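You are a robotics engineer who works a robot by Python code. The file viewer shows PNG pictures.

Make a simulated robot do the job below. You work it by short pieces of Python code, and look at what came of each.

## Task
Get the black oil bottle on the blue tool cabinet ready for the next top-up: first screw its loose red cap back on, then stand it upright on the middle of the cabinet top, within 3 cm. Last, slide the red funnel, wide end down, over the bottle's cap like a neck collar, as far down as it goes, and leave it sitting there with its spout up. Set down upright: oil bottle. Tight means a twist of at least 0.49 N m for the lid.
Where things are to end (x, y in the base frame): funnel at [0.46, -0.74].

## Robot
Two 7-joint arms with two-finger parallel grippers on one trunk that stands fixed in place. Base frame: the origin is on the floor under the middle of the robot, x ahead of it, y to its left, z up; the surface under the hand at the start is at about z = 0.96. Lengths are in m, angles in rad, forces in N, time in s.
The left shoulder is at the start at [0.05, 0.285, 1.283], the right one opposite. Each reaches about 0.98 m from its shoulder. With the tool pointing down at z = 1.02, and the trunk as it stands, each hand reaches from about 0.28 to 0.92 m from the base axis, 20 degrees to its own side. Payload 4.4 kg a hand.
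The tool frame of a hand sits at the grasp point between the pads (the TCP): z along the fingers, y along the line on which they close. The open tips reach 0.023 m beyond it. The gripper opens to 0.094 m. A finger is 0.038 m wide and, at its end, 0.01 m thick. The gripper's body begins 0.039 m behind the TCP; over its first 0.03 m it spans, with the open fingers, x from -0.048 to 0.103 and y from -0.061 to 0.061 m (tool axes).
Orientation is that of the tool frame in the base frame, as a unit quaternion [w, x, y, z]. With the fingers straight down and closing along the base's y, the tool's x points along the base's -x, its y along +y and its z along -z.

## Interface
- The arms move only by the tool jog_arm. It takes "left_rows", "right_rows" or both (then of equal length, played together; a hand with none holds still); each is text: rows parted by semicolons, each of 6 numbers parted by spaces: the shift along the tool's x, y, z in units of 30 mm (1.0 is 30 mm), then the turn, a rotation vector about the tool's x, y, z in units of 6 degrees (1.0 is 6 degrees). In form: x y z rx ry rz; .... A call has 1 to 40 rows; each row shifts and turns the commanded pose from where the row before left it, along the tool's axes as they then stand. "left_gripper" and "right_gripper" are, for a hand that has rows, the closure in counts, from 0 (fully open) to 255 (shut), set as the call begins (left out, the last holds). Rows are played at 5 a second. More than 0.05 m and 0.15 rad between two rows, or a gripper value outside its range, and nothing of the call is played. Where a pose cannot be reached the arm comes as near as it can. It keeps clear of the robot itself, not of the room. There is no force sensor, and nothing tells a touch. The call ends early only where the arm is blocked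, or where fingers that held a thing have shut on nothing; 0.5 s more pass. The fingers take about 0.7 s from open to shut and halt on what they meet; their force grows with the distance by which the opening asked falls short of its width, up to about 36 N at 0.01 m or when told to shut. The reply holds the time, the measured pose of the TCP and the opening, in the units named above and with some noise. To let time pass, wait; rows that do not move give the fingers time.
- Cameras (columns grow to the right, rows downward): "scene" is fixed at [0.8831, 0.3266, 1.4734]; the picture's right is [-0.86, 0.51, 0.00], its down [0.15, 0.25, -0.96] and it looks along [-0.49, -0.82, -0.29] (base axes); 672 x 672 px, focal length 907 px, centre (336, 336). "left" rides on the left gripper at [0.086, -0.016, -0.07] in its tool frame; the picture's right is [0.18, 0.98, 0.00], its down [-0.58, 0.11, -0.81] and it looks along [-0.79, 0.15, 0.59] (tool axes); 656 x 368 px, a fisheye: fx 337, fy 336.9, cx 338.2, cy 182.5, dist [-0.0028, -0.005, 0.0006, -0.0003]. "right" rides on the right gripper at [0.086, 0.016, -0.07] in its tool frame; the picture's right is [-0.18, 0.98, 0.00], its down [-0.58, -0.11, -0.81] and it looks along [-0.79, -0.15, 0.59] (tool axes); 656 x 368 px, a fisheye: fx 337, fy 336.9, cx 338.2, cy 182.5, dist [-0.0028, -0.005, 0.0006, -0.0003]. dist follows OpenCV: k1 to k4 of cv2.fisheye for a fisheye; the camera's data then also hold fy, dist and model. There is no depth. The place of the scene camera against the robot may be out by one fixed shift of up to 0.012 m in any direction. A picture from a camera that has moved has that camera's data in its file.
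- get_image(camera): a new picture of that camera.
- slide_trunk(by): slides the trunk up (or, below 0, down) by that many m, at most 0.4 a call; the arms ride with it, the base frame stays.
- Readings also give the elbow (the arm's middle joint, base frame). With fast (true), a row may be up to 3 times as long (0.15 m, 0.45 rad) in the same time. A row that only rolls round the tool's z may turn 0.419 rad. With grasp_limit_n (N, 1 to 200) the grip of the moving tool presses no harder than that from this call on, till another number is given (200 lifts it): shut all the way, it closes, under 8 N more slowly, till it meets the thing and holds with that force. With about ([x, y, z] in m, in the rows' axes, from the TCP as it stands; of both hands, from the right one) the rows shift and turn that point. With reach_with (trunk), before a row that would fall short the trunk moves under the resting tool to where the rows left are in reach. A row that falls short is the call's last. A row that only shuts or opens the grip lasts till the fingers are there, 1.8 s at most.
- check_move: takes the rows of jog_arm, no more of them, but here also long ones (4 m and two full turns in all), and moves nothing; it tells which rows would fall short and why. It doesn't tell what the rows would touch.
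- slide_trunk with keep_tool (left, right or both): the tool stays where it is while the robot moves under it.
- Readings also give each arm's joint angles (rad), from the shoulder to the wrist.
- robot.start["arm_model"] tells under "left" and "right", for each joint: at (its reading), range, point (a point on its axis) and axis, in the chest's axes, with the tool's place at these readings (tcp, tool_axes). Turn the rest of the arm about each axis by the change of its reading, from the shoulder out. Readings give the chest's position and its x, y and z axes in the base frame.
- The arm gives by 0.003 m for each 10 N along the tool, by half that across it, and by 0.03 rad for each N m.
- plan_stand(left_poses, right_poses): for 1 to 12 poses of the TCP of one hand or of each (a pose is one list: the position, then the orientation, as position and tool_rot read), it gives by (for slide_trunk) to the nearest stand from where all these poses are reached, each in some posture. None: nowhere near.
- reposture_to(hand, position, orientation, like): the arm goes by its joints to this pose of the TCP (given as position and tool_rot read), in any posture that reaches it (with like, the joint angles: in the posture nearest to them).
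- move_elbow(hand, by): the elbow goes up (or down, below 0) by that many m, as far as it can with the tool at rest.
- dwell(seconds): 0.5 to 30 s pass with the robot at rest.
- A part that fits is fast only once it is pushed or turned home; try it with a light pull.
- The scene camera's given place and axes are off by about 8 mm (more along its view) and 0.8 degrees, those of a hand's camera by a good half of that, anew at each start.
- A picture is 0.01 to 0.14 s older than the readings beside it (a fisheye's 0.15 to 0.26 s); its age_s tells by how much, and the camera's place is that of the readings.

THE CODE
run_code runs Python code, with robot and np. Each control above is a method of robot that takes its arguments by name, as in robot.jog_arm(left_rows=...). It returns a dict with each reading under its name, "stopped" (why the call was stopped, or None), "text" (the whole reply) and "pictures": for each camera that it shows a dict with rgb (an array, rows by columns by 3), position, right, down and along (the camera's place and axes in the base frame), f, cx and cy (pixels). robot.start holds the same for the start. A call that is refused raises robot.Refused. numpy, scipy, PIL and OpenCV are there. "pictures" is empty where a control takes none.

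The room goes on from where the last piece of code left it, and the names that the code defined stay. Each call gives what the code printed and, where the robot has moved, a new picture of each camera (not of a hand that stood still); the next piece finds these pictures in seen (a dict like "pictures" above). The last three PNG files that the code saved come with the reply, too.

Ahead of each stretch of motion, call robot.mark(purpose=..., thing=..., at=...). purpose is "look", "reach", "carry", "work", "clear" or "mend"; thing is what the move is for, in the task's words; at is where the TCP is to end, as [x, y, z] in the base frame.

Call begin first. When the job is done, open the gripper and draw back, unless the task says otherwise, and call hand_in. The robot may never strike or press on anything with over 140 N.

Request:
begin()

```text
The code runs in /workdir/runs/start0.
time_s: 0.0
left_position: [0.5108, -0.0264, 1.4034]
left_tool_rot: [0.0, 0.0, 1.0, 0.0]
left_gripper_width: 0.094
left_joint angles: [1.84, 0.159, -1.208, 1.515, -1.306, 1.977, -1.682]
left_elbow: [0.4506, 0.3341, 1.4004]
right_position: [0.3855, -0.5275, 1.4302]
right_tool_rot: [0.0, 0.0, 1.0, -0.001]
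right_gripper_width: 0.0939
right_joint angles: [0.187, 1.974, 0.319, 1.88, -1.007, 1.897, -2.71]
right_elbow: [0.0329, -0.6674, 1.4543]
trunk travel left (down, up): [-0.363, 0.201]
chest position: [-0.0, 0.0003, 1.2828]
chest axes: [[1.0, 0.0, 0.0], [0.0, 1.0, 0.0], [0.0, 0.0, 1.0]]
at 0 s; pictures: scene, right, left
```

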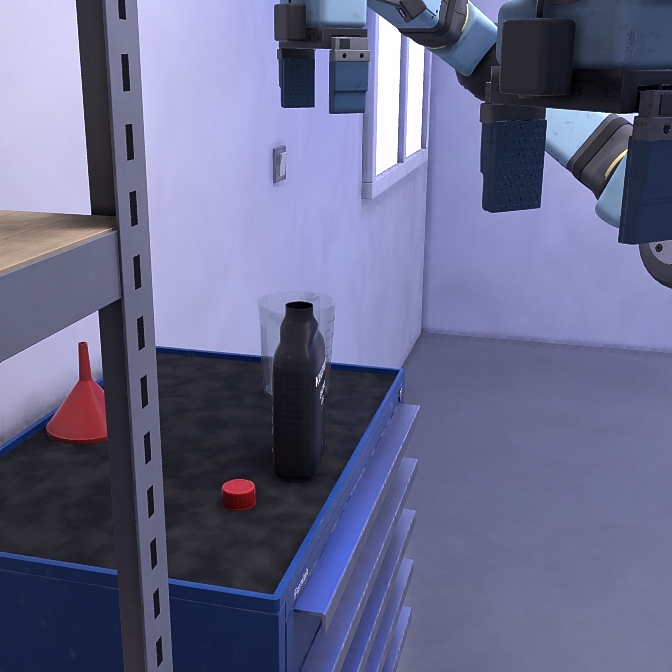

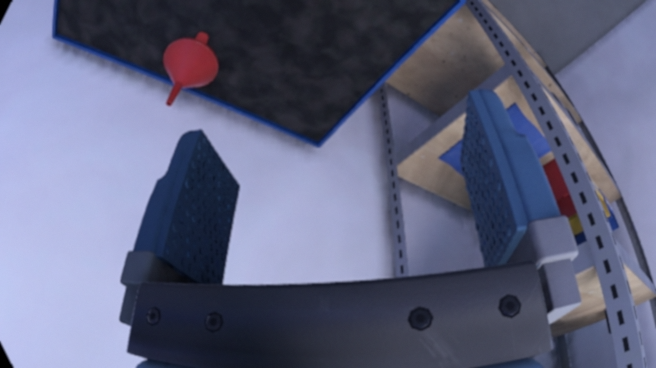

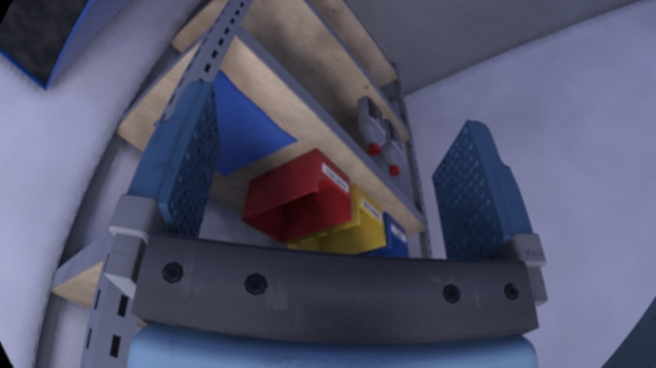

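```python
import json
s=robot.start
for k,v in s.items():
    if k not in('pictures',): print(k, v)
for c,p in s['pictures'].items():
    print(c,{k:(v if k!='rgb' else v.shape) for k,v in p.items()})
print([m for m in dir(robot) if not m.startswith('_')])
from PIL import Image
im=Image.fromarray(s['pictures']['scene']['rgb'])
im.crop((0,260,440,672)).resize((1320,1236),Image.LANCZOS).save('a.png')
Image.fromarray(s['pictures']['right']['rgb']).resize((1312,736),Image.LANCZOS).save('b.png')
```

```text
stopped None
text time_s: 0.0
left_position: [0.5108, -0.0264, 1.4034]
left_tool_rot: [0.0, 0.0, 1.0, 0.0]
left_gripper_width: 0.094
left_joint angles: [1.84, 0.159, -1.208, 1.515, -1.306, 1.977, -1.682]
left_elbow: [0.4506, 0.3341, 1.4004]
right_position: [0.3855, -0.5275, 1.4302]
right_tool_rot: [0.0, 0.0, 1.0, -0.001]
right_gripper_width: 0.0939
right_joint angles: [0.187, 1.974, 0.319, 1.88, -1.007, 1.897, -2.71]
right_elbow: [0.0329, -0.6674, 1.4543]
trunk travel left (down, up): [-0.363, 0.201]
chest position: [-0.0, 0.0003, 1.2828]
chest axes: [[1.0, 0.0, 0.0], [0.0, 1.0, 0.0], [0.0, 0.0, 1.0]]
time_s 0.0
left_position [0.5108, -0.0264, 1.4034]
left_tool_rot [0.0, 0.0, 1.0, 0.0]
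left_gripper_width 0.094
left_joint angles [1.84, 0.159, -1.208, 1.515, -1.306, 1.977, -1.682]
left_elbow [0.4506, 0.3341, 1.4004]
right_position [0.3855, -0.5275, 1.4302]
right_tool_rot [0.0, 0.0, 1.0, -0.001]
right_gripper_width 0.0939
right_joint angles [0.187, 1.974, 0.319, 1.88, -1.007, 1.897, -2.71]
right_elbow [0.0329, -0.6674, 1.4543]
trunk travel left (down, up) [-0.363, 0.201]
chest position [-0.0, 0.0003, 1.2828]
chest axes [[1.0, 0.0, 0.0], [0.0, 1.0, 0.0], [0.0, 0.0, 1.0]]
arm_model {'left': {'at': [1.83993, 0.15952, -1.20759, 1.51477, -1.30551, 1.97798, -1.68197], 'range': [[-1.15192, 2.96706], [-0.40143, 2.56563], [-2.56563, 2.56563], [0.03491, 2.51327], [-2.86234, 2.86234], [-2.00713, 2.00713], [-3.00197, 3.00197]], 'point': [[0.05, 0.2094, 0.0], [0.05, 0.285, 0.0], [0.1699, 0.305, 0.0331], [0.4507, 0.3333, 0.1179], [0.4827, 0.2207, 0.1734], [0.5105, -0.0275, 0.2811], [0.5105, -0.0275, 0.2261]], 'axis': [[0.0, -1.0, 0.0], [-0.2659, 0.0, 0.964], [-0.9517, -0.1589, -0.2626], [0.303, -0.3507, -0.8861], [-0.102, 0.9125, -0.3961], [0.9938, 0.1111, -0.0001], [0.0001, 0.0001, 1.0]], 'slides': [False, False, False, False, False, False, False], 'tcp': [0.5105, -0.0275, 0.1191], 'tool_axes': [[-1.0, -0.0002, 0.0001], [-0.0002, 1.0, -0.0001], [-0.0001, -0.0001, -1.0]]}, 'right': {'at': [0.18605, 1.97362, 0.31887, 1.87937, -1.0074, 1.8963, -2.71032], 'range': [[-1.15192, 2.96706], [-0.40143, 2.56563], [-2.56563, 2.56563], [0.03491, 2.51327], [-2.86234, 2.86234], [-2.00713, 2.00713], [-3.00197, 3.00197]], 'point': [[0.05, -0.2094, 0.0], [0.05, -0.285, 0.0], [0.0409, -0.4009, 0.0486], [0.0371, -0.6689, 0.171], [0.1512, -0.6349, 0.2222], [0.3852, -0.5271, 0.3093], [0.3853, -0.5271, 0.2543]], 'axis': [[0.0, -1.0, 0.0], [-0.9827, 0.0, -0.185], [-0.0726, -0.9199, 0.3853],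 [-0.4697, 0.3723, 0.8004], [0.8603, 0.3966, 0.3204], [-0.4184, 0.9083, -0.0009], [0.0009, -0.0005, -1.0]], 'slides': [False, False, False, False, False, False, False], 'tcp': [0.3854, -0.5271, 0.1473], 'tool_axes': [[-1.0, -0.0004, -0.0009], [-0.0004, 1.0, -0.0005], [0.0009, -0.0005, -1.0]]}}
scene {'position': array([0.8831, 0.3266, 1.4734]), 'right': array([-0.858 ,  0.5137,  0.    ]), 'down': array([ 0.1502,  0.2509, -0.9563]), 'along': array([-0.4913, -0.8205, -0.2924]), 'f': 906.7, 'cx': 336.0, 'cy': 336.0, 'age_s': 0.045, 'rgb': (672, 672, 3)}
right {'position': array([ 0.2999, -0.51  ,  1.4988]), 'right': array([1.835e-01, 9.830e-01, 1.000e-04]), 'down': array([ 0.5788, -0.1081,  0.8083]), 'along': array([ 0.7945, -0.1482, -0.5888]), 'f': 337.0, 'cx': 338.2, 'cy': 182.5, 'fy': 336.9, 'dist': array([-0.0028, -0.005 ,  0.0006, -0.0003]), 'model': 'fisheye', 'age_s': 0.205, 'rgb': (368, 656, 3)}
left {'position': array([ 0.4247, -0.0436,  1.4728]), 'right': array([-1.835e-01,  9.831e-01, -2.000e-04]), 'down': array([0.5816, 0.1087, 0.8062]), 'along': array([ 0.7925,  0.1477, -0.5918]), 'f': 337.0, 'cx': 338.2, 'cy': 182.5, 'fy': 336.9, 'dist': array([-0.0028, -0.005 ,  0.0006, -0.0003]), 'model': 'fisheye', 'age_s': 0.222, 'rgb': (368, 656, 3)}
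['Refused', 'start']
at 0 s; pictures: a.png, b.png
```

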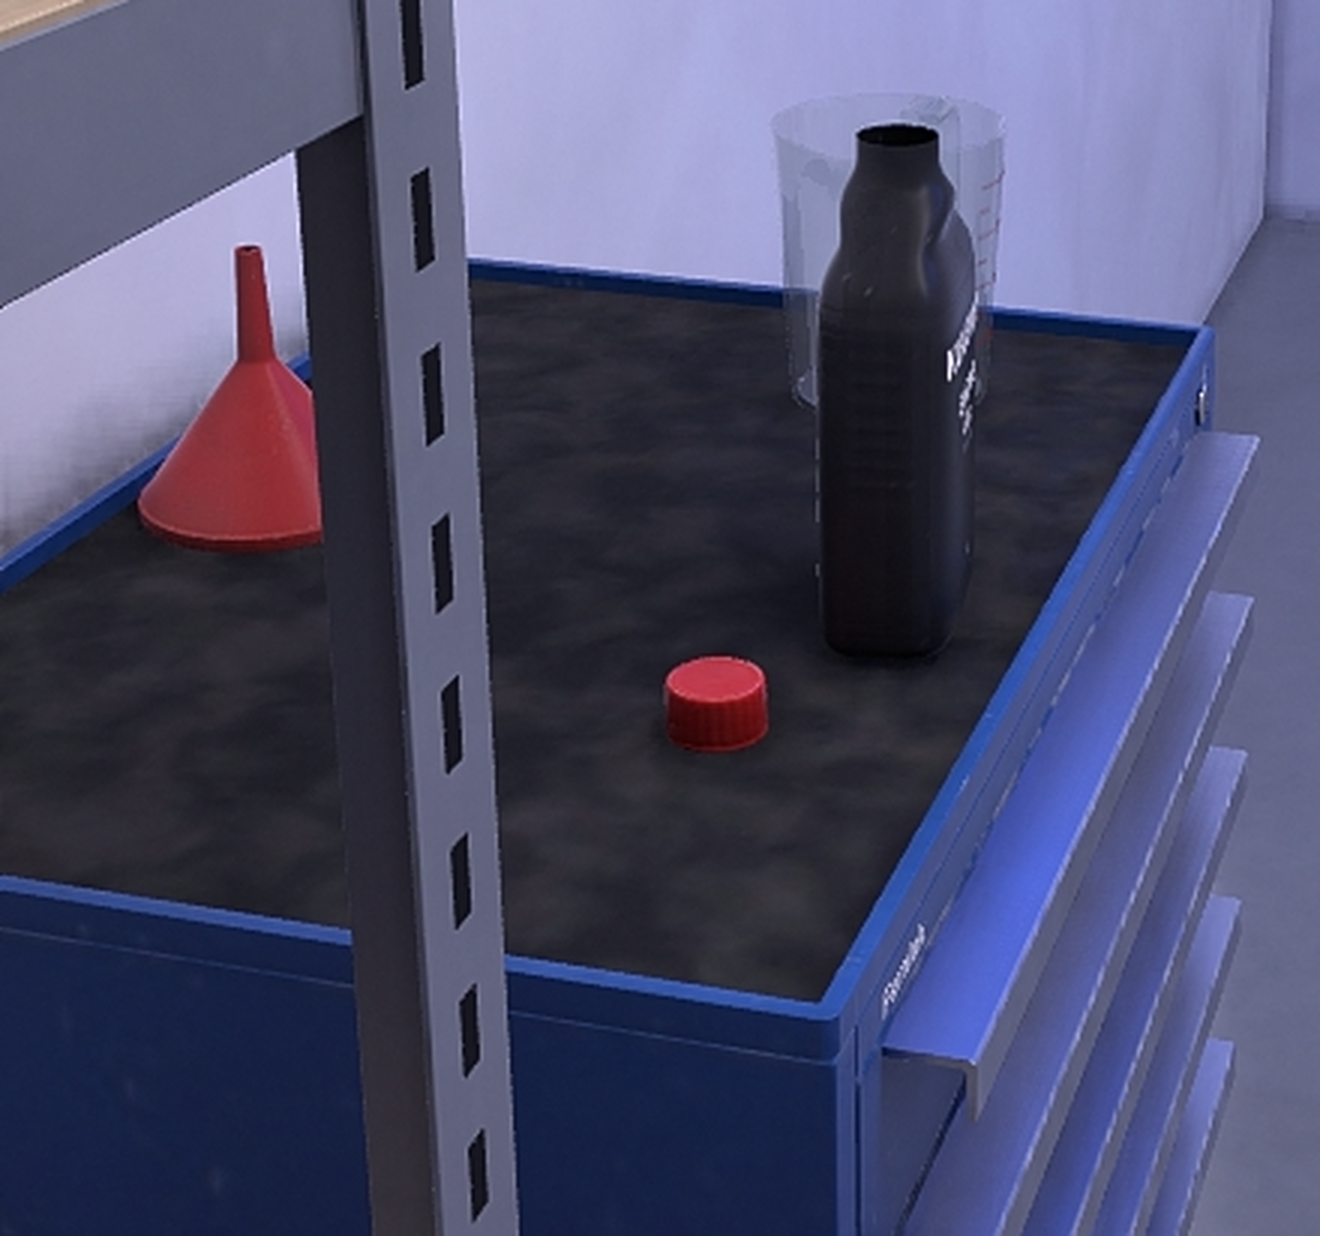

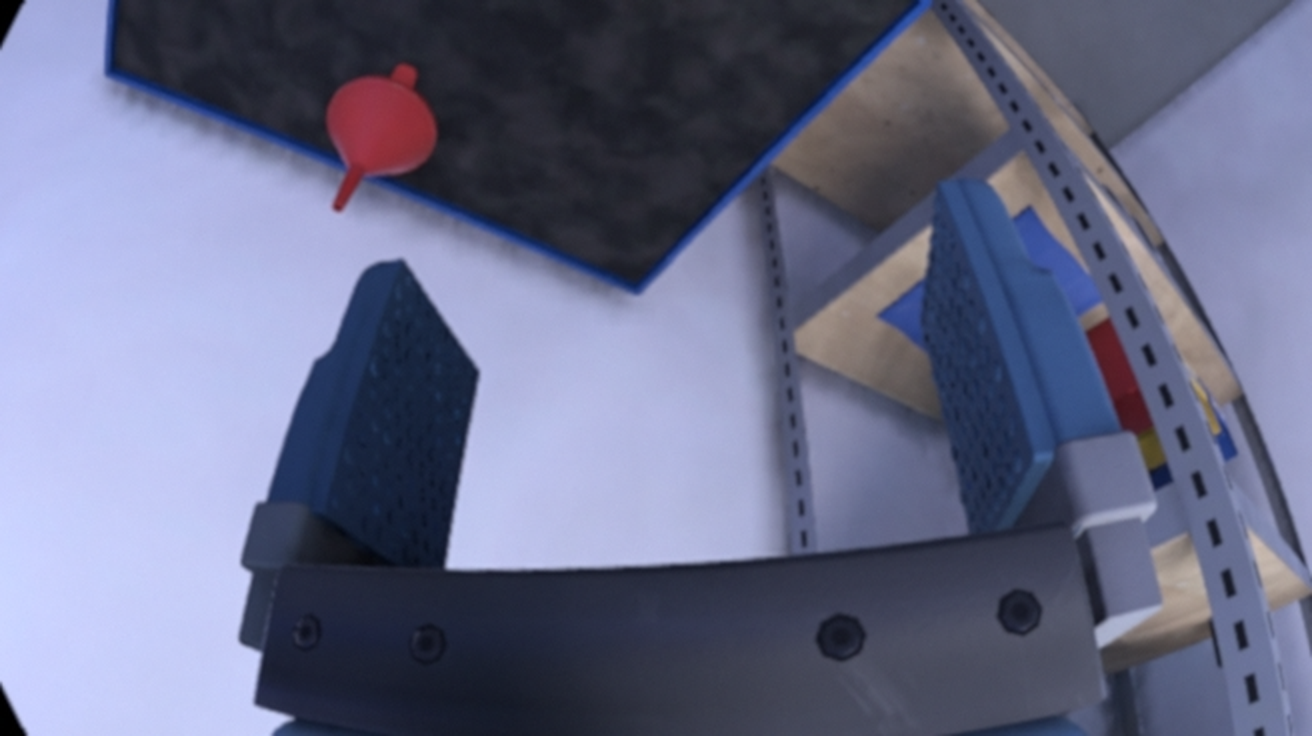

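```python
import cv2
from scipy.spatial.transform import Rotation as Rot
def ray(p,u,v):
    if p.get('model')=='fisheye':
        K=np.array([[p['f'],0,p['cx']],[0,p['fy'],p['cy']],[0,0,1.]])
        xd=(u-p['cx'])/p['f']; yd=(v-p['cy'])/p['fy']
        td=np.hypot(xd,yd); th=td; k=p['dist']
        for _ in range(20):
            th=td/(1+k[0]*th**2+k[1]*th**4+k[2]*th**6+k[3]*th**8)
        d=np.array([np.sin(th)*xd/max(td,1e-9),np.sin(th)*yd/max(td,1e-9),np.cos(th)])
    else:
        d=np.array([(u-p['cx'])/p['f'],(v-p['cy'])/p['f'],1.])
    w=d[0]*np.array(p['right'])+d[1]*np.array(p['down'])+d[2]*np.array(p['along'])
    return np.array(p['position']),w/np.linalg.norm(w)
def proj(p,X):
    X=np.asarray(X,float); r=X-np.array(p['position'])
    x=r@np.array(p['right']);y=r@np.array(p['down']);z=r@np.array(p['along'])
    if p.get('model')=='fisheye':
        rr=np.hypot(x,y); th=np.arctan2(rr,z);k=p['dist']
        td=th*(1+k[0]*th**2+k[1]*th**4+k[2]*th**6+k[3]*th**8)
        return np.stack([p['cx']+p['f']*td*x/np.maximum(rr,1e-9),p['cy']+p['fy']*td*y/np.maximum(rr,1e-9)],-1)
    return np.stack([p['cx']+p['f']*x/z,p['cy']+p['f']*y/z],-1)
def onz(p,u,v,z):
    o,d=ray(p,u,v); return o+d*(z-o[2])/d[2]
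def tri(obs):
    A=np.zeros((3,3));b=np.zeros(3);R=[]
    for p,u,v in obs:
        o,d=ray(p,u,v);M=np.eye(3)-np.outer(d,d);A+=M;b+=M@o;R.append((o,M))
    X=np.linalg.solve(A,b)
    return X,[round(float(np.linalg.norm(M@(X-o))),4) for o,M in R]
np.set_printoptions(precision=4,suppress=True)
S0=s['pictures']['scene'];R0=s['pictures']['right'];L0=s['pictures']['left']
print('spout tip',tri([(S0,248/3,260+248/3),(R0,338/2,209/2)]))
print('spout base',tri([(S0,257/3,260+361/3),(R0,356/2,170/2)]))
print('corner near shelf wall',tri([(L0,46,88),(R0,638/2,293/2)]))
for z in (0.95,0.96,0.97):
  print(z)
  for n,(u,v) in dict(c_front_near=(835/3,260+1015/3),c_front_far=(1210/3,260+328/3),cap=(717/3,260+728/3),botnear=(880/3,260+655/3),funnel=(240/3,260+515/3)).items():
    print(n,onz(S0,u,v,z))
  for n,(u,v) in dict(c1=(54,37),c2=(319,146.5),e=(462,0),fun=(191,63)).items():
    print(n,onz(R0,u,v,z))
```

```text
spout tip (array([ 0.5738, -0.8479,  1.1036]), [0.0052, 0.0052])
spout base (array([ 0.5736, -0.8503,  1.0494]), [0.0047, 0.0047])
corner near shelf wall (array([ 0.8611, -0.66  ,  0.9696]), [0.0029, 0.0029])
0.95
c_front_near [ 0.5214 -0.3913  0.95  ]
c_front_far [ 0.0051 -0.9088  0.95  ]
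cap [ 0.4673 -0.6005  0.95  ]
botnear [ 0.3776 -0.6259  0.95  ]
funnel [ 0.5728 -0.9231  0.95  ]
c1 [ 0.3953 -1.1596  0.95  ]
c2 [ 0.8863 -0.6667  0.95  ]
e [ 0.5511 -0.3383  0.95  ]
fun [ 0.5855 -0.8639  0.95  ]
0.96
c_front_near [ 0.5283 -0.3776  0.96  ]
c_front_far [ 0.0218 -0.8852  0.96  ]
cap [ 0.4753 -0.5828  0.96  ]
botnear [ 0.3873 -0.6077  0.96  ]
funnel [ 0.5787 -0.8992  0.96  ]
c1 [ 0.3935 -1.1478  0.96  ]
c2 [ 0.8756 -0.6638  0.96  ]
e [ 0.5465 -0.3414  0.96  ]
fun [ 0.5803 -0.8574  0.96  ]
0.97
c_front_near [ 0.5352 -0.3639  0.97  ]
c_front_far [ 0.0386 -0.8616  0.97  ]
cap [ 0.4832 -0.5651  0.97  ]
botnear [ 0.397  -0.5895  0.97  ]
funnel [ 0.5846 -0.8753  0.97  ]
c1 [ 0.3918 -1.1359  0.97  ]
c2 [ 0.8649 -0.661   0.97  ]
e [ 0.5419 -0.3446  0.97  ]
fun [ 0.5751 -0.851   0.97  ]
at 0 s; pictures: none, as the robot has not moved
```

```python
def snap(cam,n=1):
    ims=[];p=None;ps=[]
    for i in range(n):
        r=robot.get_image(camera=cam); p=dict(r['pictures'][cam]); ims.append(p['rgb'].astype(float)); ps.append(p)
    p=dict(p); p['rgb']=np.mean(ims,0)
    for k in('position','right','down','along'): p[k]=np.mean([q[k] for q in ps],0)
    return p
from PIL import ImageDraw
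def zoom(p,box,k,name,gamma=1.0,pts=None,grid=10,lines=None):
    a=np.clip(np.asarray(p['rgb'],float),0,255)/255
    im=Image.fromarray((a**gamma*255).astype(np.uint8)).crop(box).resize(((box[2]-box[0])*k,(box[3]-box[1])*k),Image.BICUBIC)
    d=ImageDraw.Draw(im)
    f=lambda u,v:((u-box[0]+.5)*k,(v-box[1]+.5)*k)
    if grid:
        for u in range(-(-box[0]//grid)*grid,box[2],grid):
            x,_=f(u,0); d.line([(x,0),(x,8)],fill=(255,255,0)); d.text((x+2,8),str(u),fill=(255,255,0))
        for v in range(-(-box[1]//grid)*grid,box[3],grid):
            _,y=f(0,v); d.line([(0,y),(8,y)],fill=(255,255,0)); d.text((10,y-4),str(v),fill=(255,255,0))
    if pts is not None:
        for u,v in pts:
            x,y=f(u,v); d.ellipse([x-1.5,y-1.5,x+1.5,y+1.5],fill=(0,255,0))
    if lines is not None:
        for L in lines: d.line([f(u,v) for u,v in L],fill=(0,255,0))
    im.save(name)
S0=snap('scene',6);R0=snap('right',6);L0=snap('left',4)
zoom(S0,(205,280,355,520),6,'a.png',0.55)
zoom(S0,(260,0,400,130),8,'b.png',0.7)
zoom(S0,(460,60,672,260),5,'c.png',0.7)
print(R0['position'],R0['along'])
```

```text
[ 0.2999 -0.51    1.4988] [ 0.7945 -0.1482 -0.5888]
at 0 s; pictures: a.png, b.png, c.png
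```

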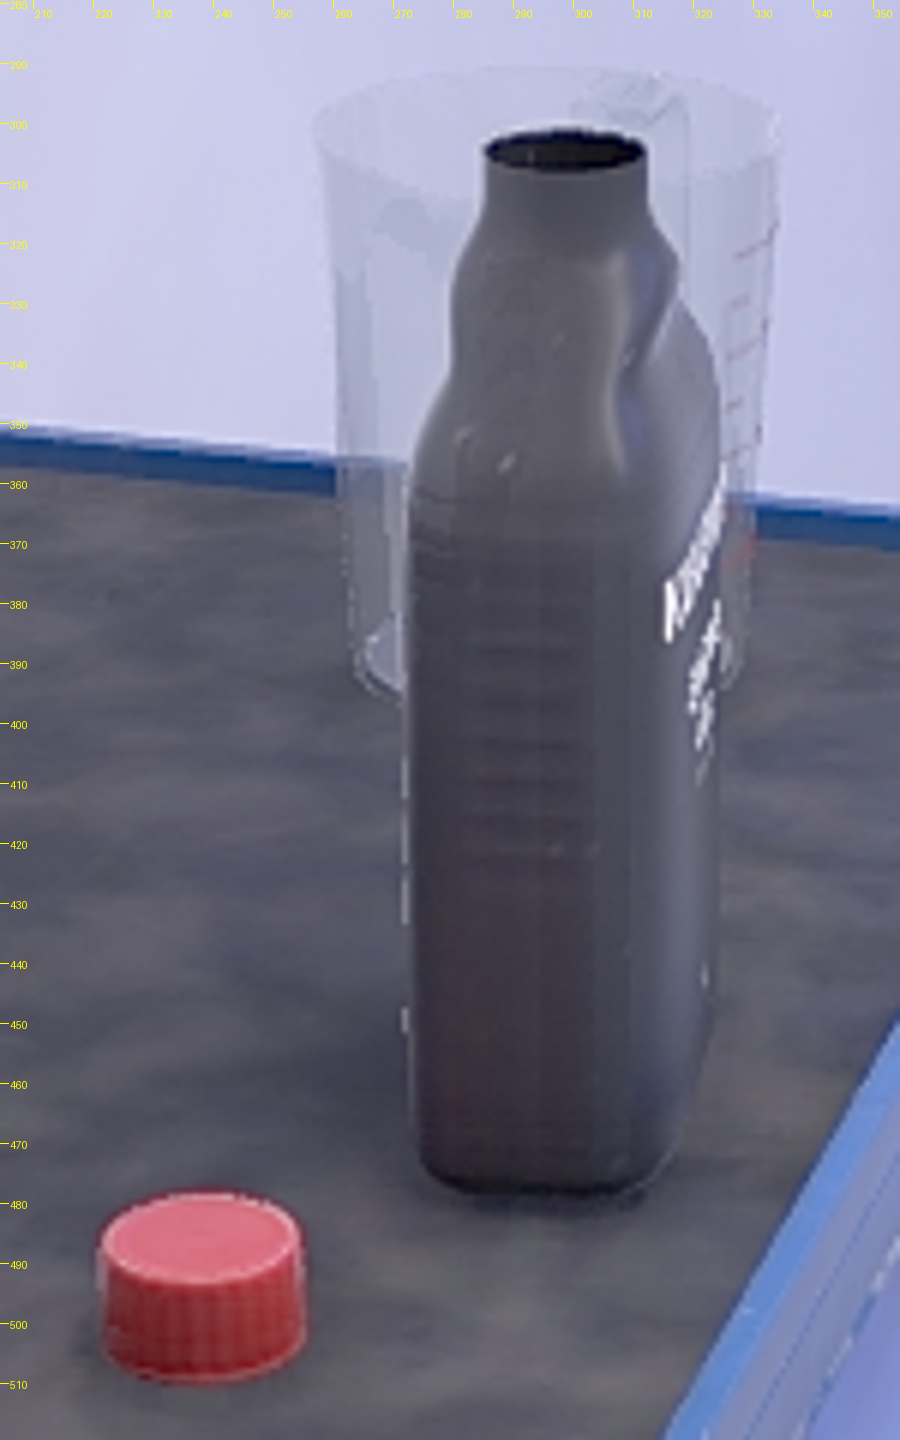

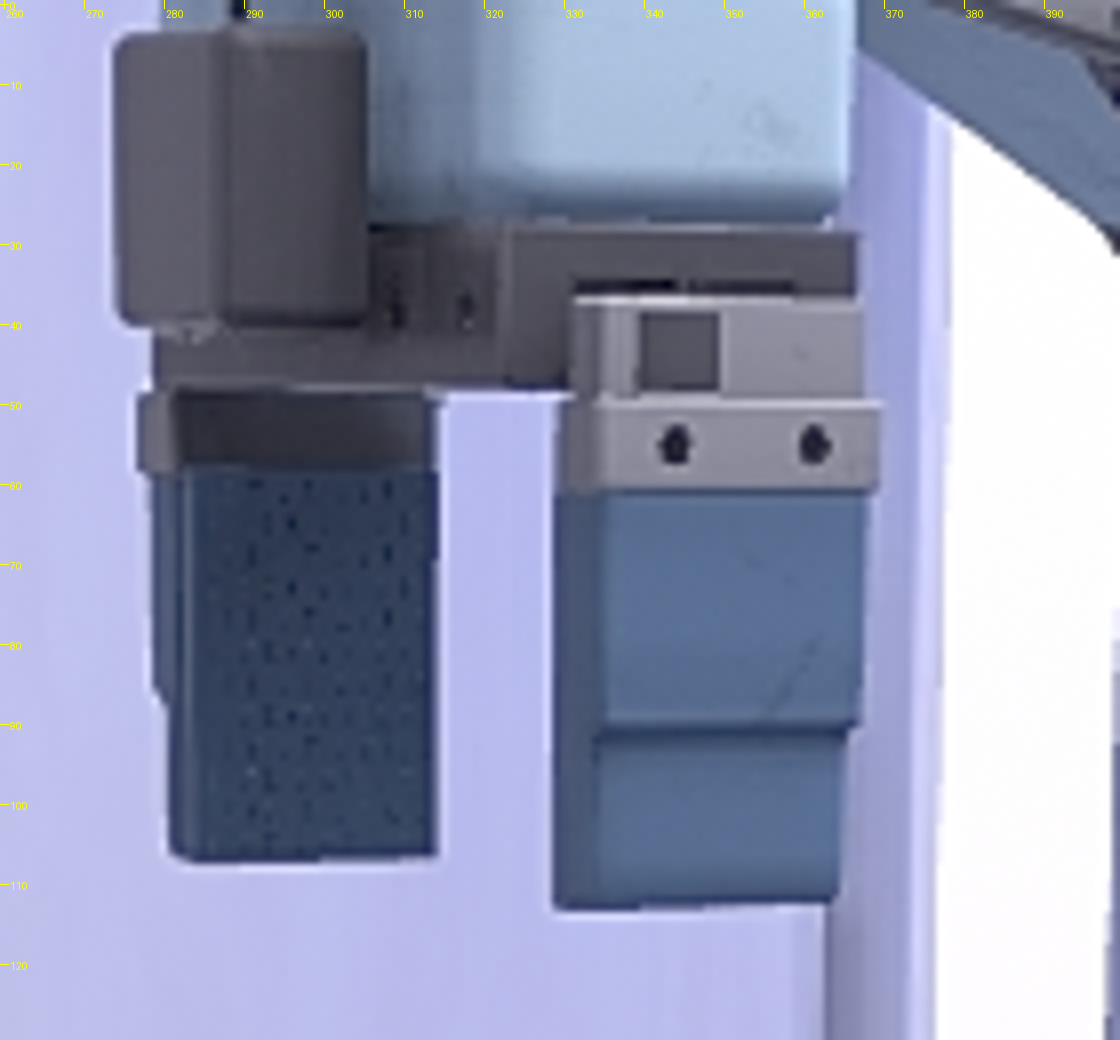

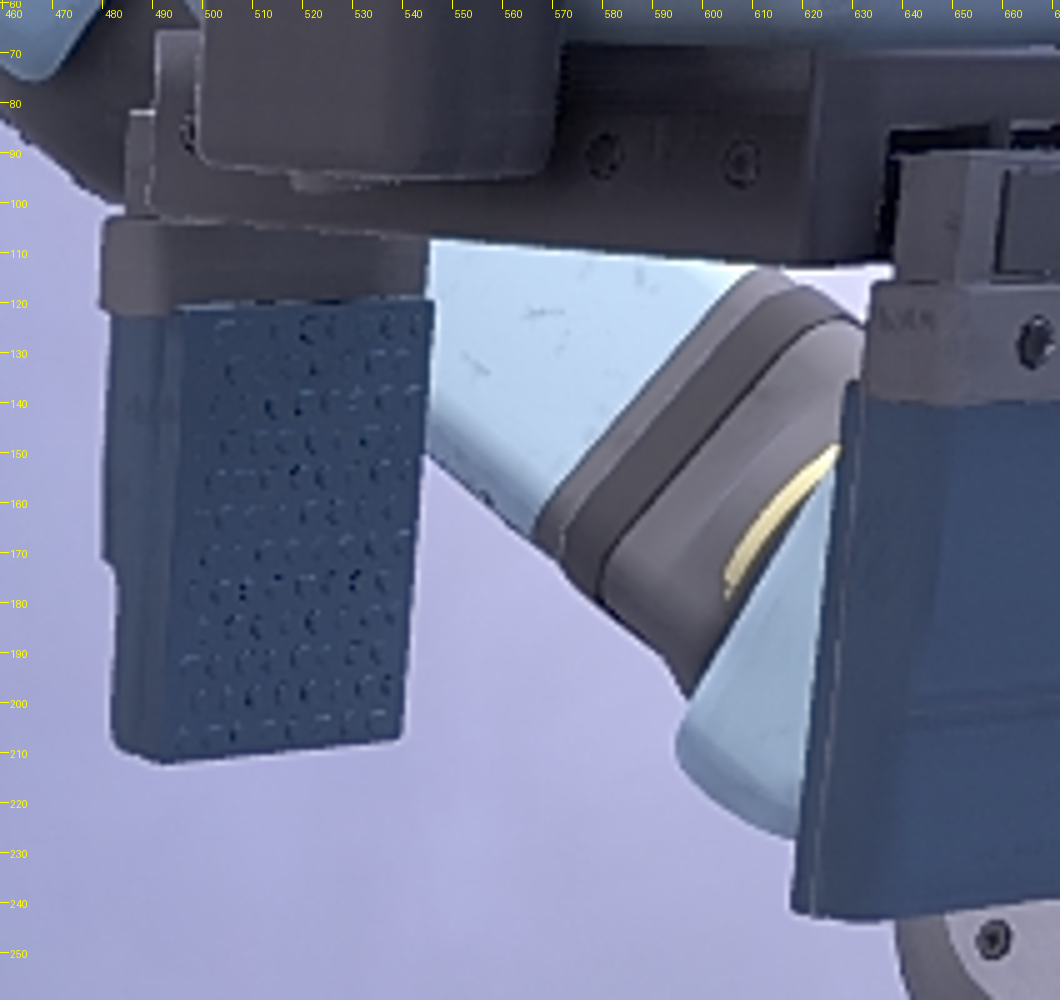

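```python
def Rq(q): return Rot.from_quat([q[1],q[2],q[3],q[0]]).as_matrix()
def qR(R):
    q=Rot.from_matrix(R).as_quat(); return [float(q[3]),float(q[0]),float(q[1]),float(q[2])]
r=robot.get_image(camera='scene'); print(r['text'])
PR=np.array([0.3854,-0.5273,1.4302]);PL=np.array([0.5107,-0.0268,1.4027])
fing=[(PR+[.019,-.047,-.023],(283.5,107)),(PR+[-.019,-.047,-.023],(314,106.3)),(PR+[.019,.047,-.023],(328.6,112.8)),(PR+[-.019,.057,-.023],(364,112)),
(PL+[.019,-.047,-.023],(492,212.2)),(PL+[-.019,-.047,-.023],(540,207.5)),(PL+[.019,.047,-.023],(617.7,241.5))]
for X,uv in fing: print(proj(S0,X),uv)
zoom(S0,(0,330,220,620),5,'a.png',0.7)
zoom(S0,(220,340,430,630),5,'b.png',0.7)
zoom(R0,(30,0,490,170),4,'c.png',0.7,grid=20)
```

```text
taken
[288.4923 121.9193] (283.5, 107)
[318.5684 120.7554] (314, 106.3)
[332.2609 127.2354] (328.6, 112.8)
[369.2149 126.4635] (364, 112)
[502.9942 226.529 ] (492, 212.2)
[551.2309 220.8172] (540, 207.5)
[628.2356 255.1327] (617.7, 241.5)
at 0 s; pictures: a.png, b.png, c.png
```

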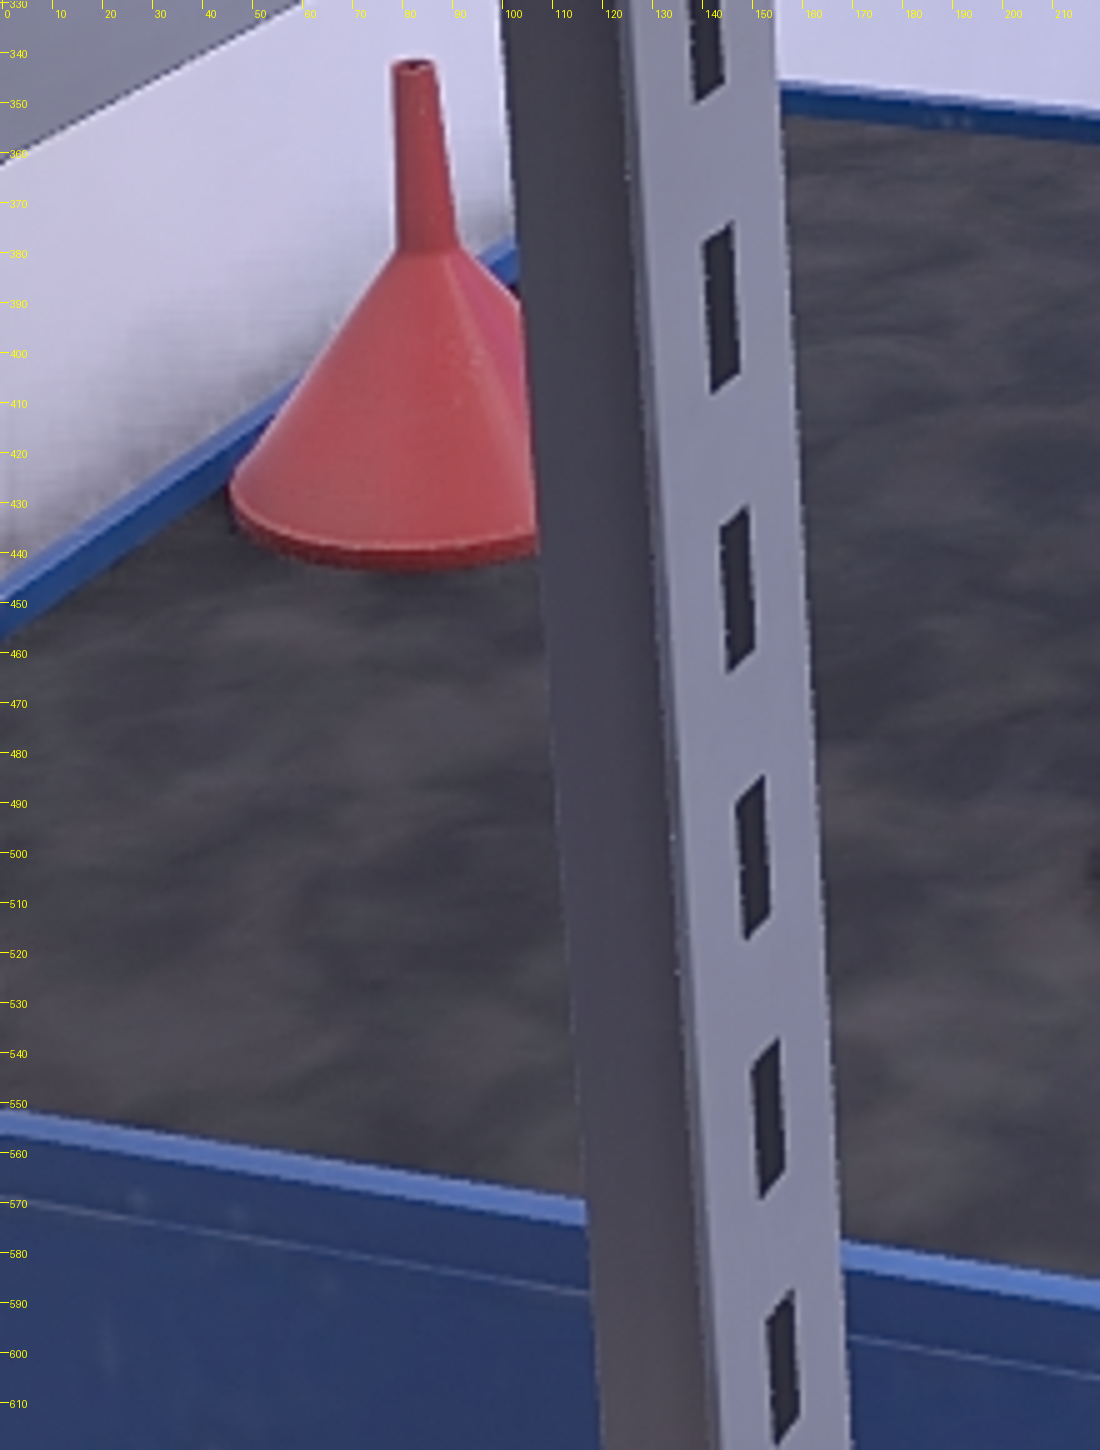

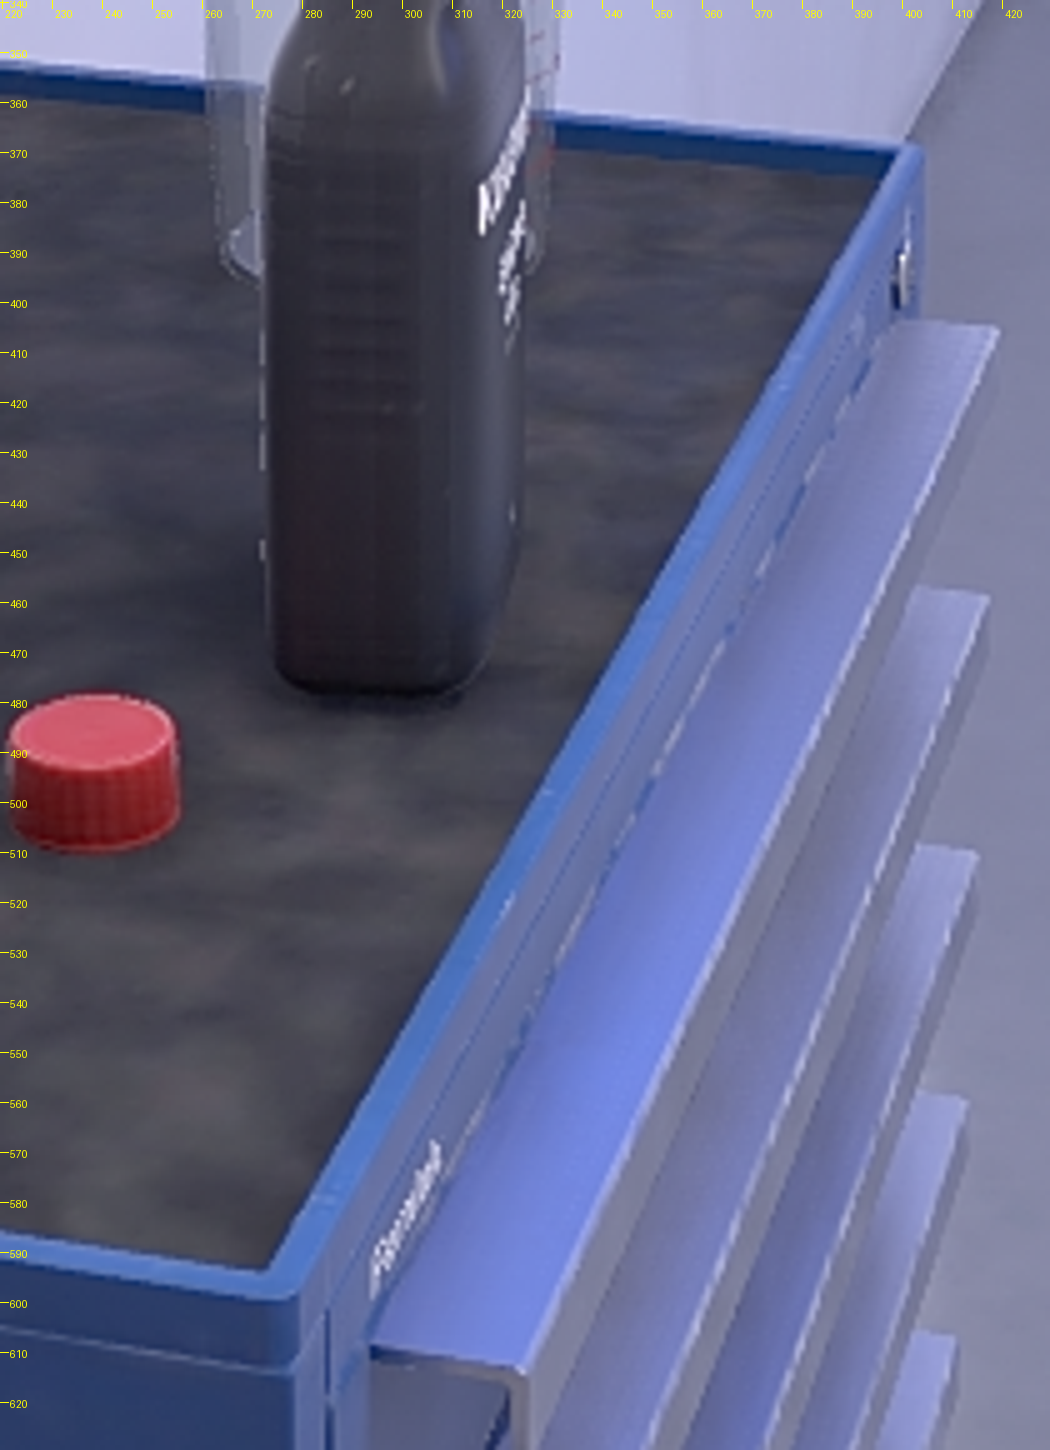

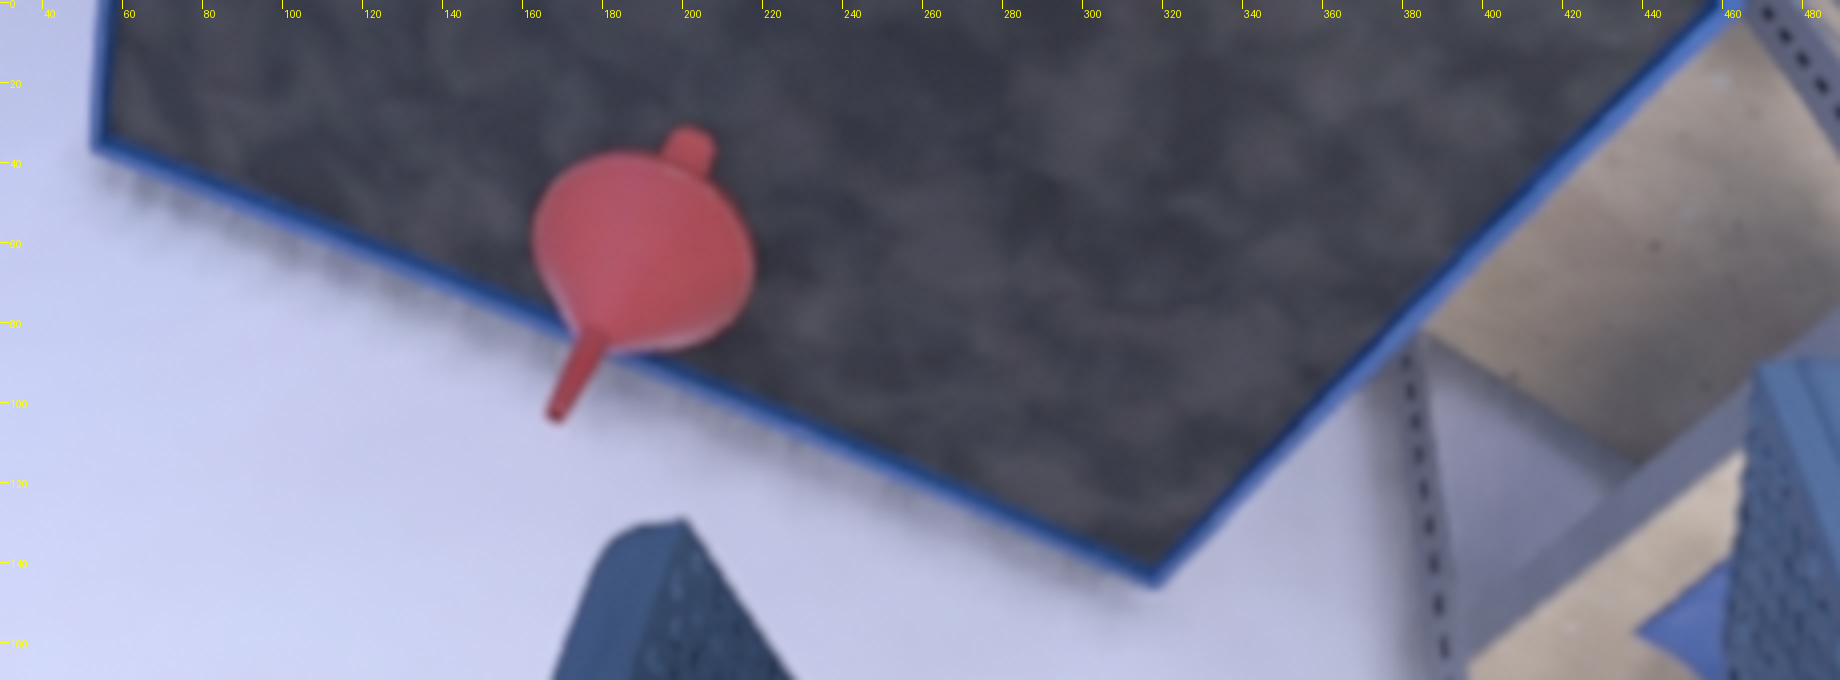

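```python
D=np.diag([-1.,1,-1])
tp=[np.array([x,y,z]) for x in(-.019,.019) for y in(-.047,.047) for z in(.023,)]
ptsR=[proj(R0,PR+D@t) for t in tp]; ptsL=[proj(L0,PL+D@t) for t in tp]
for t,a,b in zip(tp,ptsR,ptsL): print(t,a,b)
zoom(R0,(110,70,600,300),3,'a.png',0.6,pts=ptsR,grid=20)
zoom(L0,(0,0,560,280),3,'b.png',0.6,pts=ptsL,grid=20)
print(D.T@(R0['position']-PR),D.T@R0['along'],D.T@(L0['position']-PL))
```

```text
[-0.019 -0.047  0.023] [239.8707 167.7577] [220.7111 141.0467]
[-0.019  0.047  0.023] [455.4778 141.8536] [434.5518 166.87  ]
[ 0.019 -0.047  0.023] [201.3474 105.8   ] [213.8569  65.8737]
[0.019 0.047 0.023] [462.5007  66.1265] [472.291  105.0258]
[ 0.0855  0.0173 -0.0686] [-0.7945 -0.1482  0.5888] [ 0.086  -0.0168 -0.0701]
at 0 s; pictures: a.png, b.png
```

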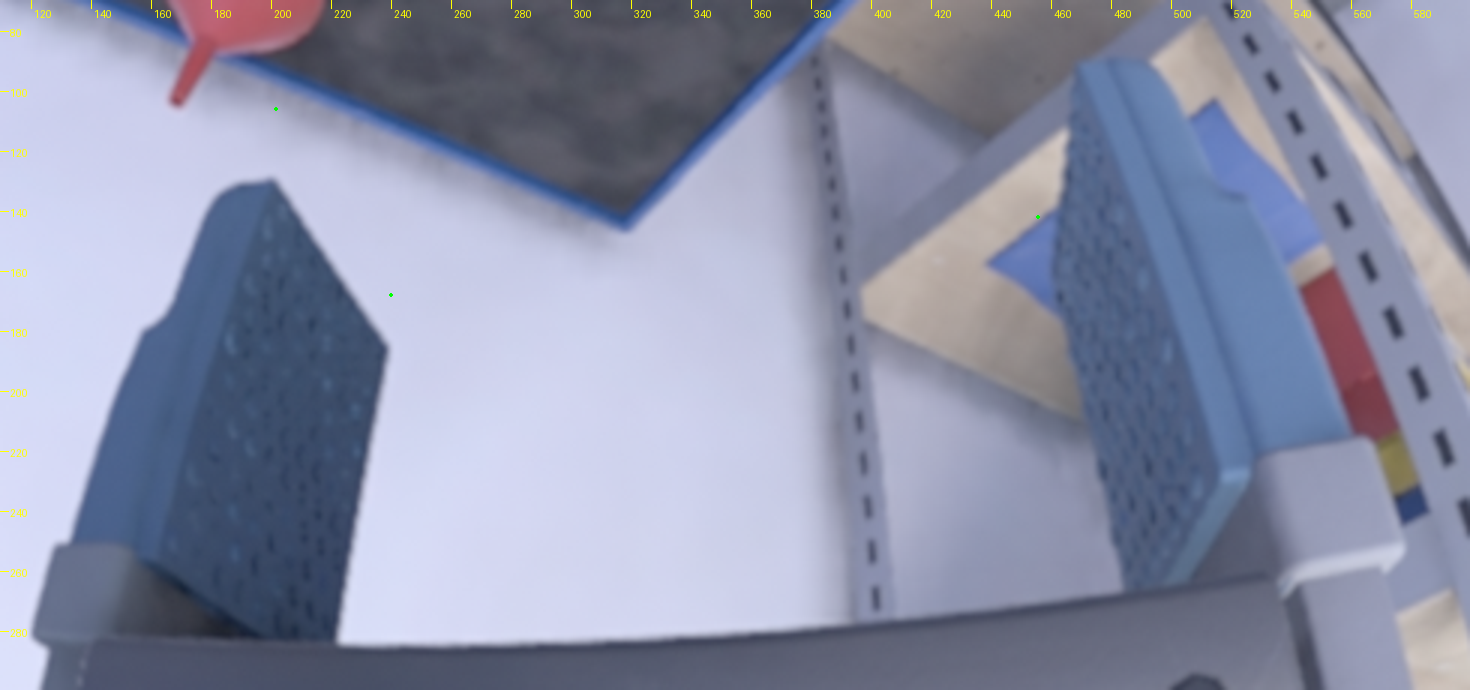

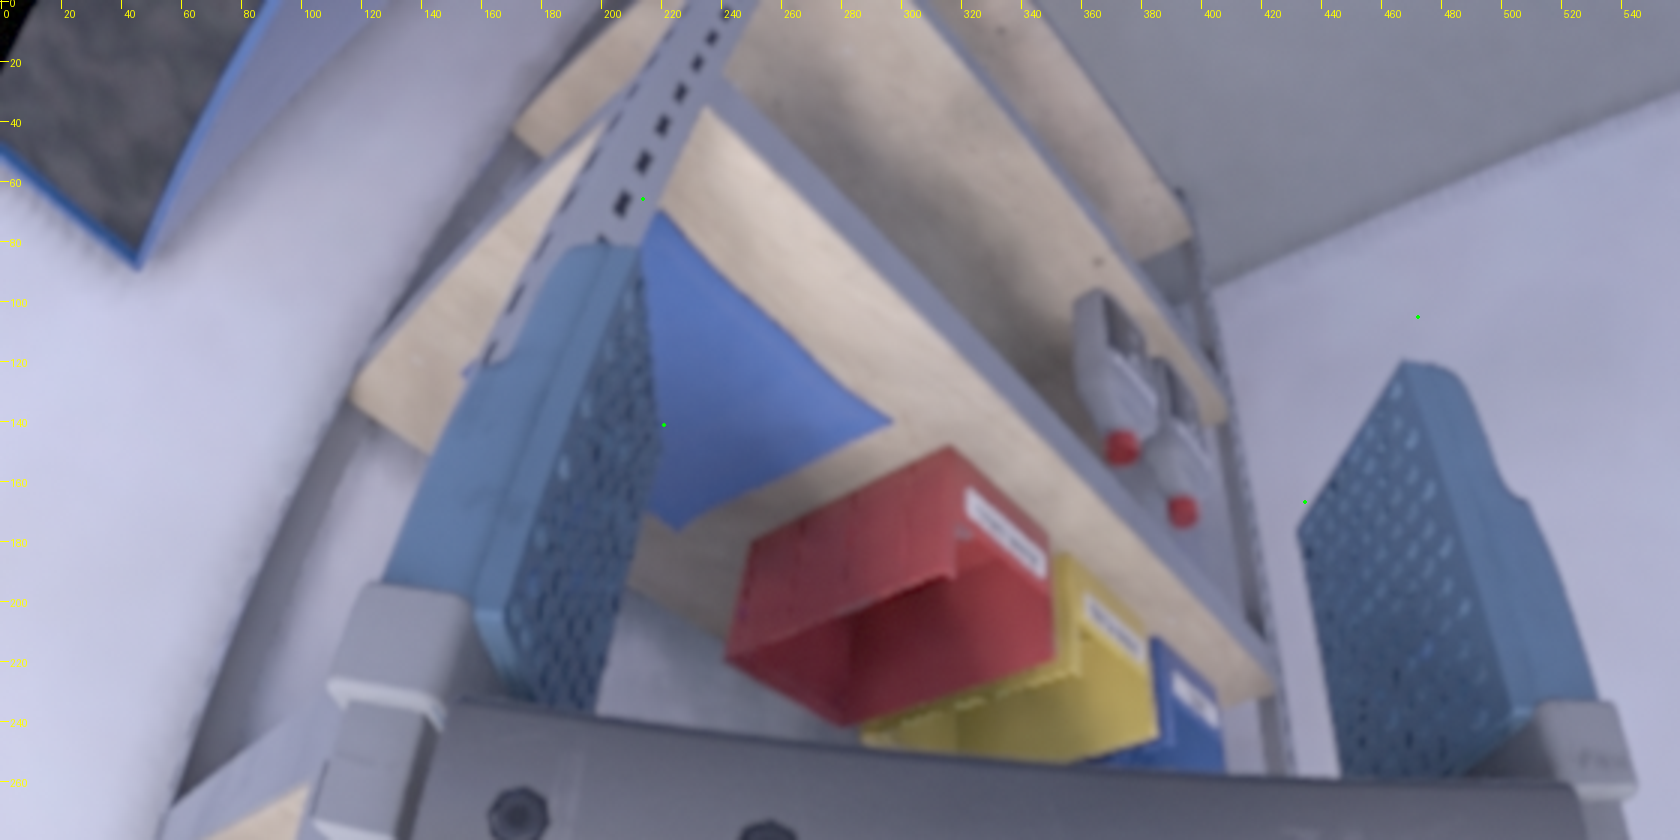

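```python
from scipy.optimize import least_squares
def corr(p,c):
    # c: shift (right,down,along) and rotation vector in the camera's own axes
    M=np.array([p['right'],p['down'],p['along']]).T
    U,_,Vt=np.linalg.svd(M);M=U@Vt
    q=dict(p); q['position']=np.array(p['position'])+M@c[:3]
    M2=M@Rot.from_rotvec(c[3:6]).as_matrix()
    q['right'],q['down'],q['along']=M2.T
    return q
def linedist(p,A,B,uv):
    o,d=ray(p,*uv); n=np.cross(A-o,B-o); n/=np.linalg.norm(n); return float(d@n*p['f'])
def cabc(c):
    cx,cy,yaw,L,W,z=c; a=np.array([np.cos(yaw),np.sin(yaw),0]);b=np.array([-np.sin(yaw),np.cos(yaw),0]);o=np.array([cx,cy,z])
    return dict(fn=o+a*L/2+b*W/2,ff=o-a*L/2+b*W/2,bn=o+a*L/2-b*W/2,bf=o-a*L/2-b*W/2)
def res0(x):
    cs,cr,cl=x[:6],x[6:12],x[12:18];cab=cabc(x[18:24]);fx,fy,zt,zb,tip=x[24:29]
    S=corr(S0,cs);R=corr(R0,cr);L=corr(L0,cl);r=[]
    for X,uv in fing: r+=list((proj(S,X+[0,0,.023-tip])-uv)/1.0)
    for t,uv in zip(tp,[(239,185.5),(460,160),(200.5,128.5),(468,89)]): r+=list((proj(R,PR+D@[t[0],t[1],tip])-uv)/2.0)
    for t,uv in zip(tp,[(221,151),(432,176),(213.5,81),(467,119)]): r+=list((proj(L,PL+D@[t[0],t[1],tip])-uv)/2.0)
    r+=list(proj(S,cab['fn'])-(279,599.7))+list(proj(S,cab['ff'])-(404.7,368.3))
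    r+=[linedist(S,cab['fn'],cab['bn'],(0,555.5)),linedist(S,cab['ff'],cab['bf'],(156,345.7)),linedist(S,cab['bn'],cab['bf'],(0,448)),linedist(S,cab['bn'],cab['bf'],(102,376.5))]
    r+=list(proj(R,cab['bf'])-(52,37.3))+list(proj(R,cab['bn'])-(318.5,146.7))+[linedist(R,cab['fn'],cab['bn'],(466,2.5))]
    r+=list(proj(L,cab['bn'])-(46,89.7))+[linedist(L,cab['fn'],cab['bn'],(92,0)),linedist(L,cab['bf'],cab['bn'],(0,55))]
    r+=list(proj(S,[fx,fy,zt])-(82.2,342.3))+list(proj(R,[fx,fy,zt])-(168,103))
    r+=list(proj(S,[fx,fy,zb])-(85,379))+list(proj(R,[fx,fy,zb])-(178,83.5))
    r+=list(cs/[.008,.008,.012,.01,.01,.01])+list(cr/[.004,.004,.005,.006,.006,.006])+list(cl/[.004,.004,.005,.006,.006,.006])
    r+=[(tip-.023)/.002,(x[23]-.97)/.01]
    return np.array(r)
x0=np.r_[np.zeros(18),.46,-.74,np.pi/4,.68,.46,.97,.574,-.85,1.1,1.05,.023]
f0=least_squares(res0,x0,x_scale=0.01);x=f0.x
print(x[:6],x[6:12],x[12:18],x[18:24],x[24:],sep='\n');print(np.round(f0.fun,1))
print('sd',np.sqrt(np.diag(np.linalg.inv(f0.jac.T@f0.jac))))
print(cabc(x[18:24]))
Sc=corr(S0,x[:6]);Rc=corr(R0,x[6:12]);Lc=corr(L0,x[12:18])
for z in (x[23]-.01,):
  for n,uv in dict(capfront=(238.7,509.8),capL=(222,502),capR=(255.6,502),botfront=(294,478),botL=(274.5,471),botR=(317,470),botfarR=(323,447),beakL=(263,388),beakR=(328.5,389),funfront=(82,443.5),funL=(45.5,431)).items(): print(n,onz(Sc,*uv,z))
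```

```text
[ 0.0077 -0.0002  0.0021 -0.0131 -0.001  -0.0072]
[-0.0006 -0.0072  0.0005 -0.0036 -0.0005 -0.    ]
[ 0.0008 -0.0032 -0.0041 -0.0018  0.0008 -0.0005]
[ 0.4618 -0.7363  0.7839  0.6714  0.4562  0.9709]
[ 0.571  -0.8542  1.0861  1.0329  0.0213]
[ 0.2  0.   0.  -0.2 -1.6 -0.2  0.3  0.1  0.6  0.2  1.6 -0.4 -1.3  0.1
  0.7  0.2 -0.6  0.7 -0.1 -0.9  0.1 -0.3 -0.   0.5 -0.6  0.3  0.1 -0.2
  0.5 -0.6  0.  -0.3 -0.   0.3  0.1  0.2  0.6 -0.3 -0.1 -0.5  0.5  0.7
 -0.5 -0.4  0.8 -0.   0.9  0.   0.1 -0.   0.2  0.3  0.2 -0.1  0.3  1.
 -0.   0.2 -1.3 -0.1 -0.7 -0.2 -1.8  0.1 -0.6 -0.1 -0.   0.2 -0.8 -0.8
 -0.3  0.1 -0.1 -0.9  0.1]
sd [0.0024 0.0019 0.0043 0.0017 0.0026 0.0028 0.0008 0.0014 0.0014 0.0037
 0.0046 0.0033 0.0007 0.0015 0.0014 0.0047 0.0035 0.0032 0.0021 0.0037
 0.0035 0.0043 0.0029 0.0029 0.0016 0.0035 0.0028 0.003  0.0016]
{'fn': array([ 0.5384, -0.3377,  0.9709]), 'ff': array([ 0.063 , -0.8117,  0.9709]), 'bn': array([ 0.8605, -0.6608,  0.9709]), 'bf': array([ 0.3851, -1.1348,  0.9709])}
capfront [ 0.4901 -0.5331  0.9609]
capL [ 0.4992 -0.56    0.9609]
capR [ 0.465  -0.5403  0.9609]
botfront [ 0.3964 -0.5725  0.9609]
botL [ 0.4085 -0.602   0.9609]
botR [ 0.3607 -0.5777  0.9609]
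botfarR [ 0.3196 -0.6338  0.9609]
beakL [ 0.2915 -0.8709  0.9609]
beakR [ 0.2045 -0.8162  0.9609]
funfront [ 0.5951 -0.8052  0.9609]
funL [ 0.6272 -0.8716  0.9609]
at 0 s; pictures: none, as the robot has not moved
```

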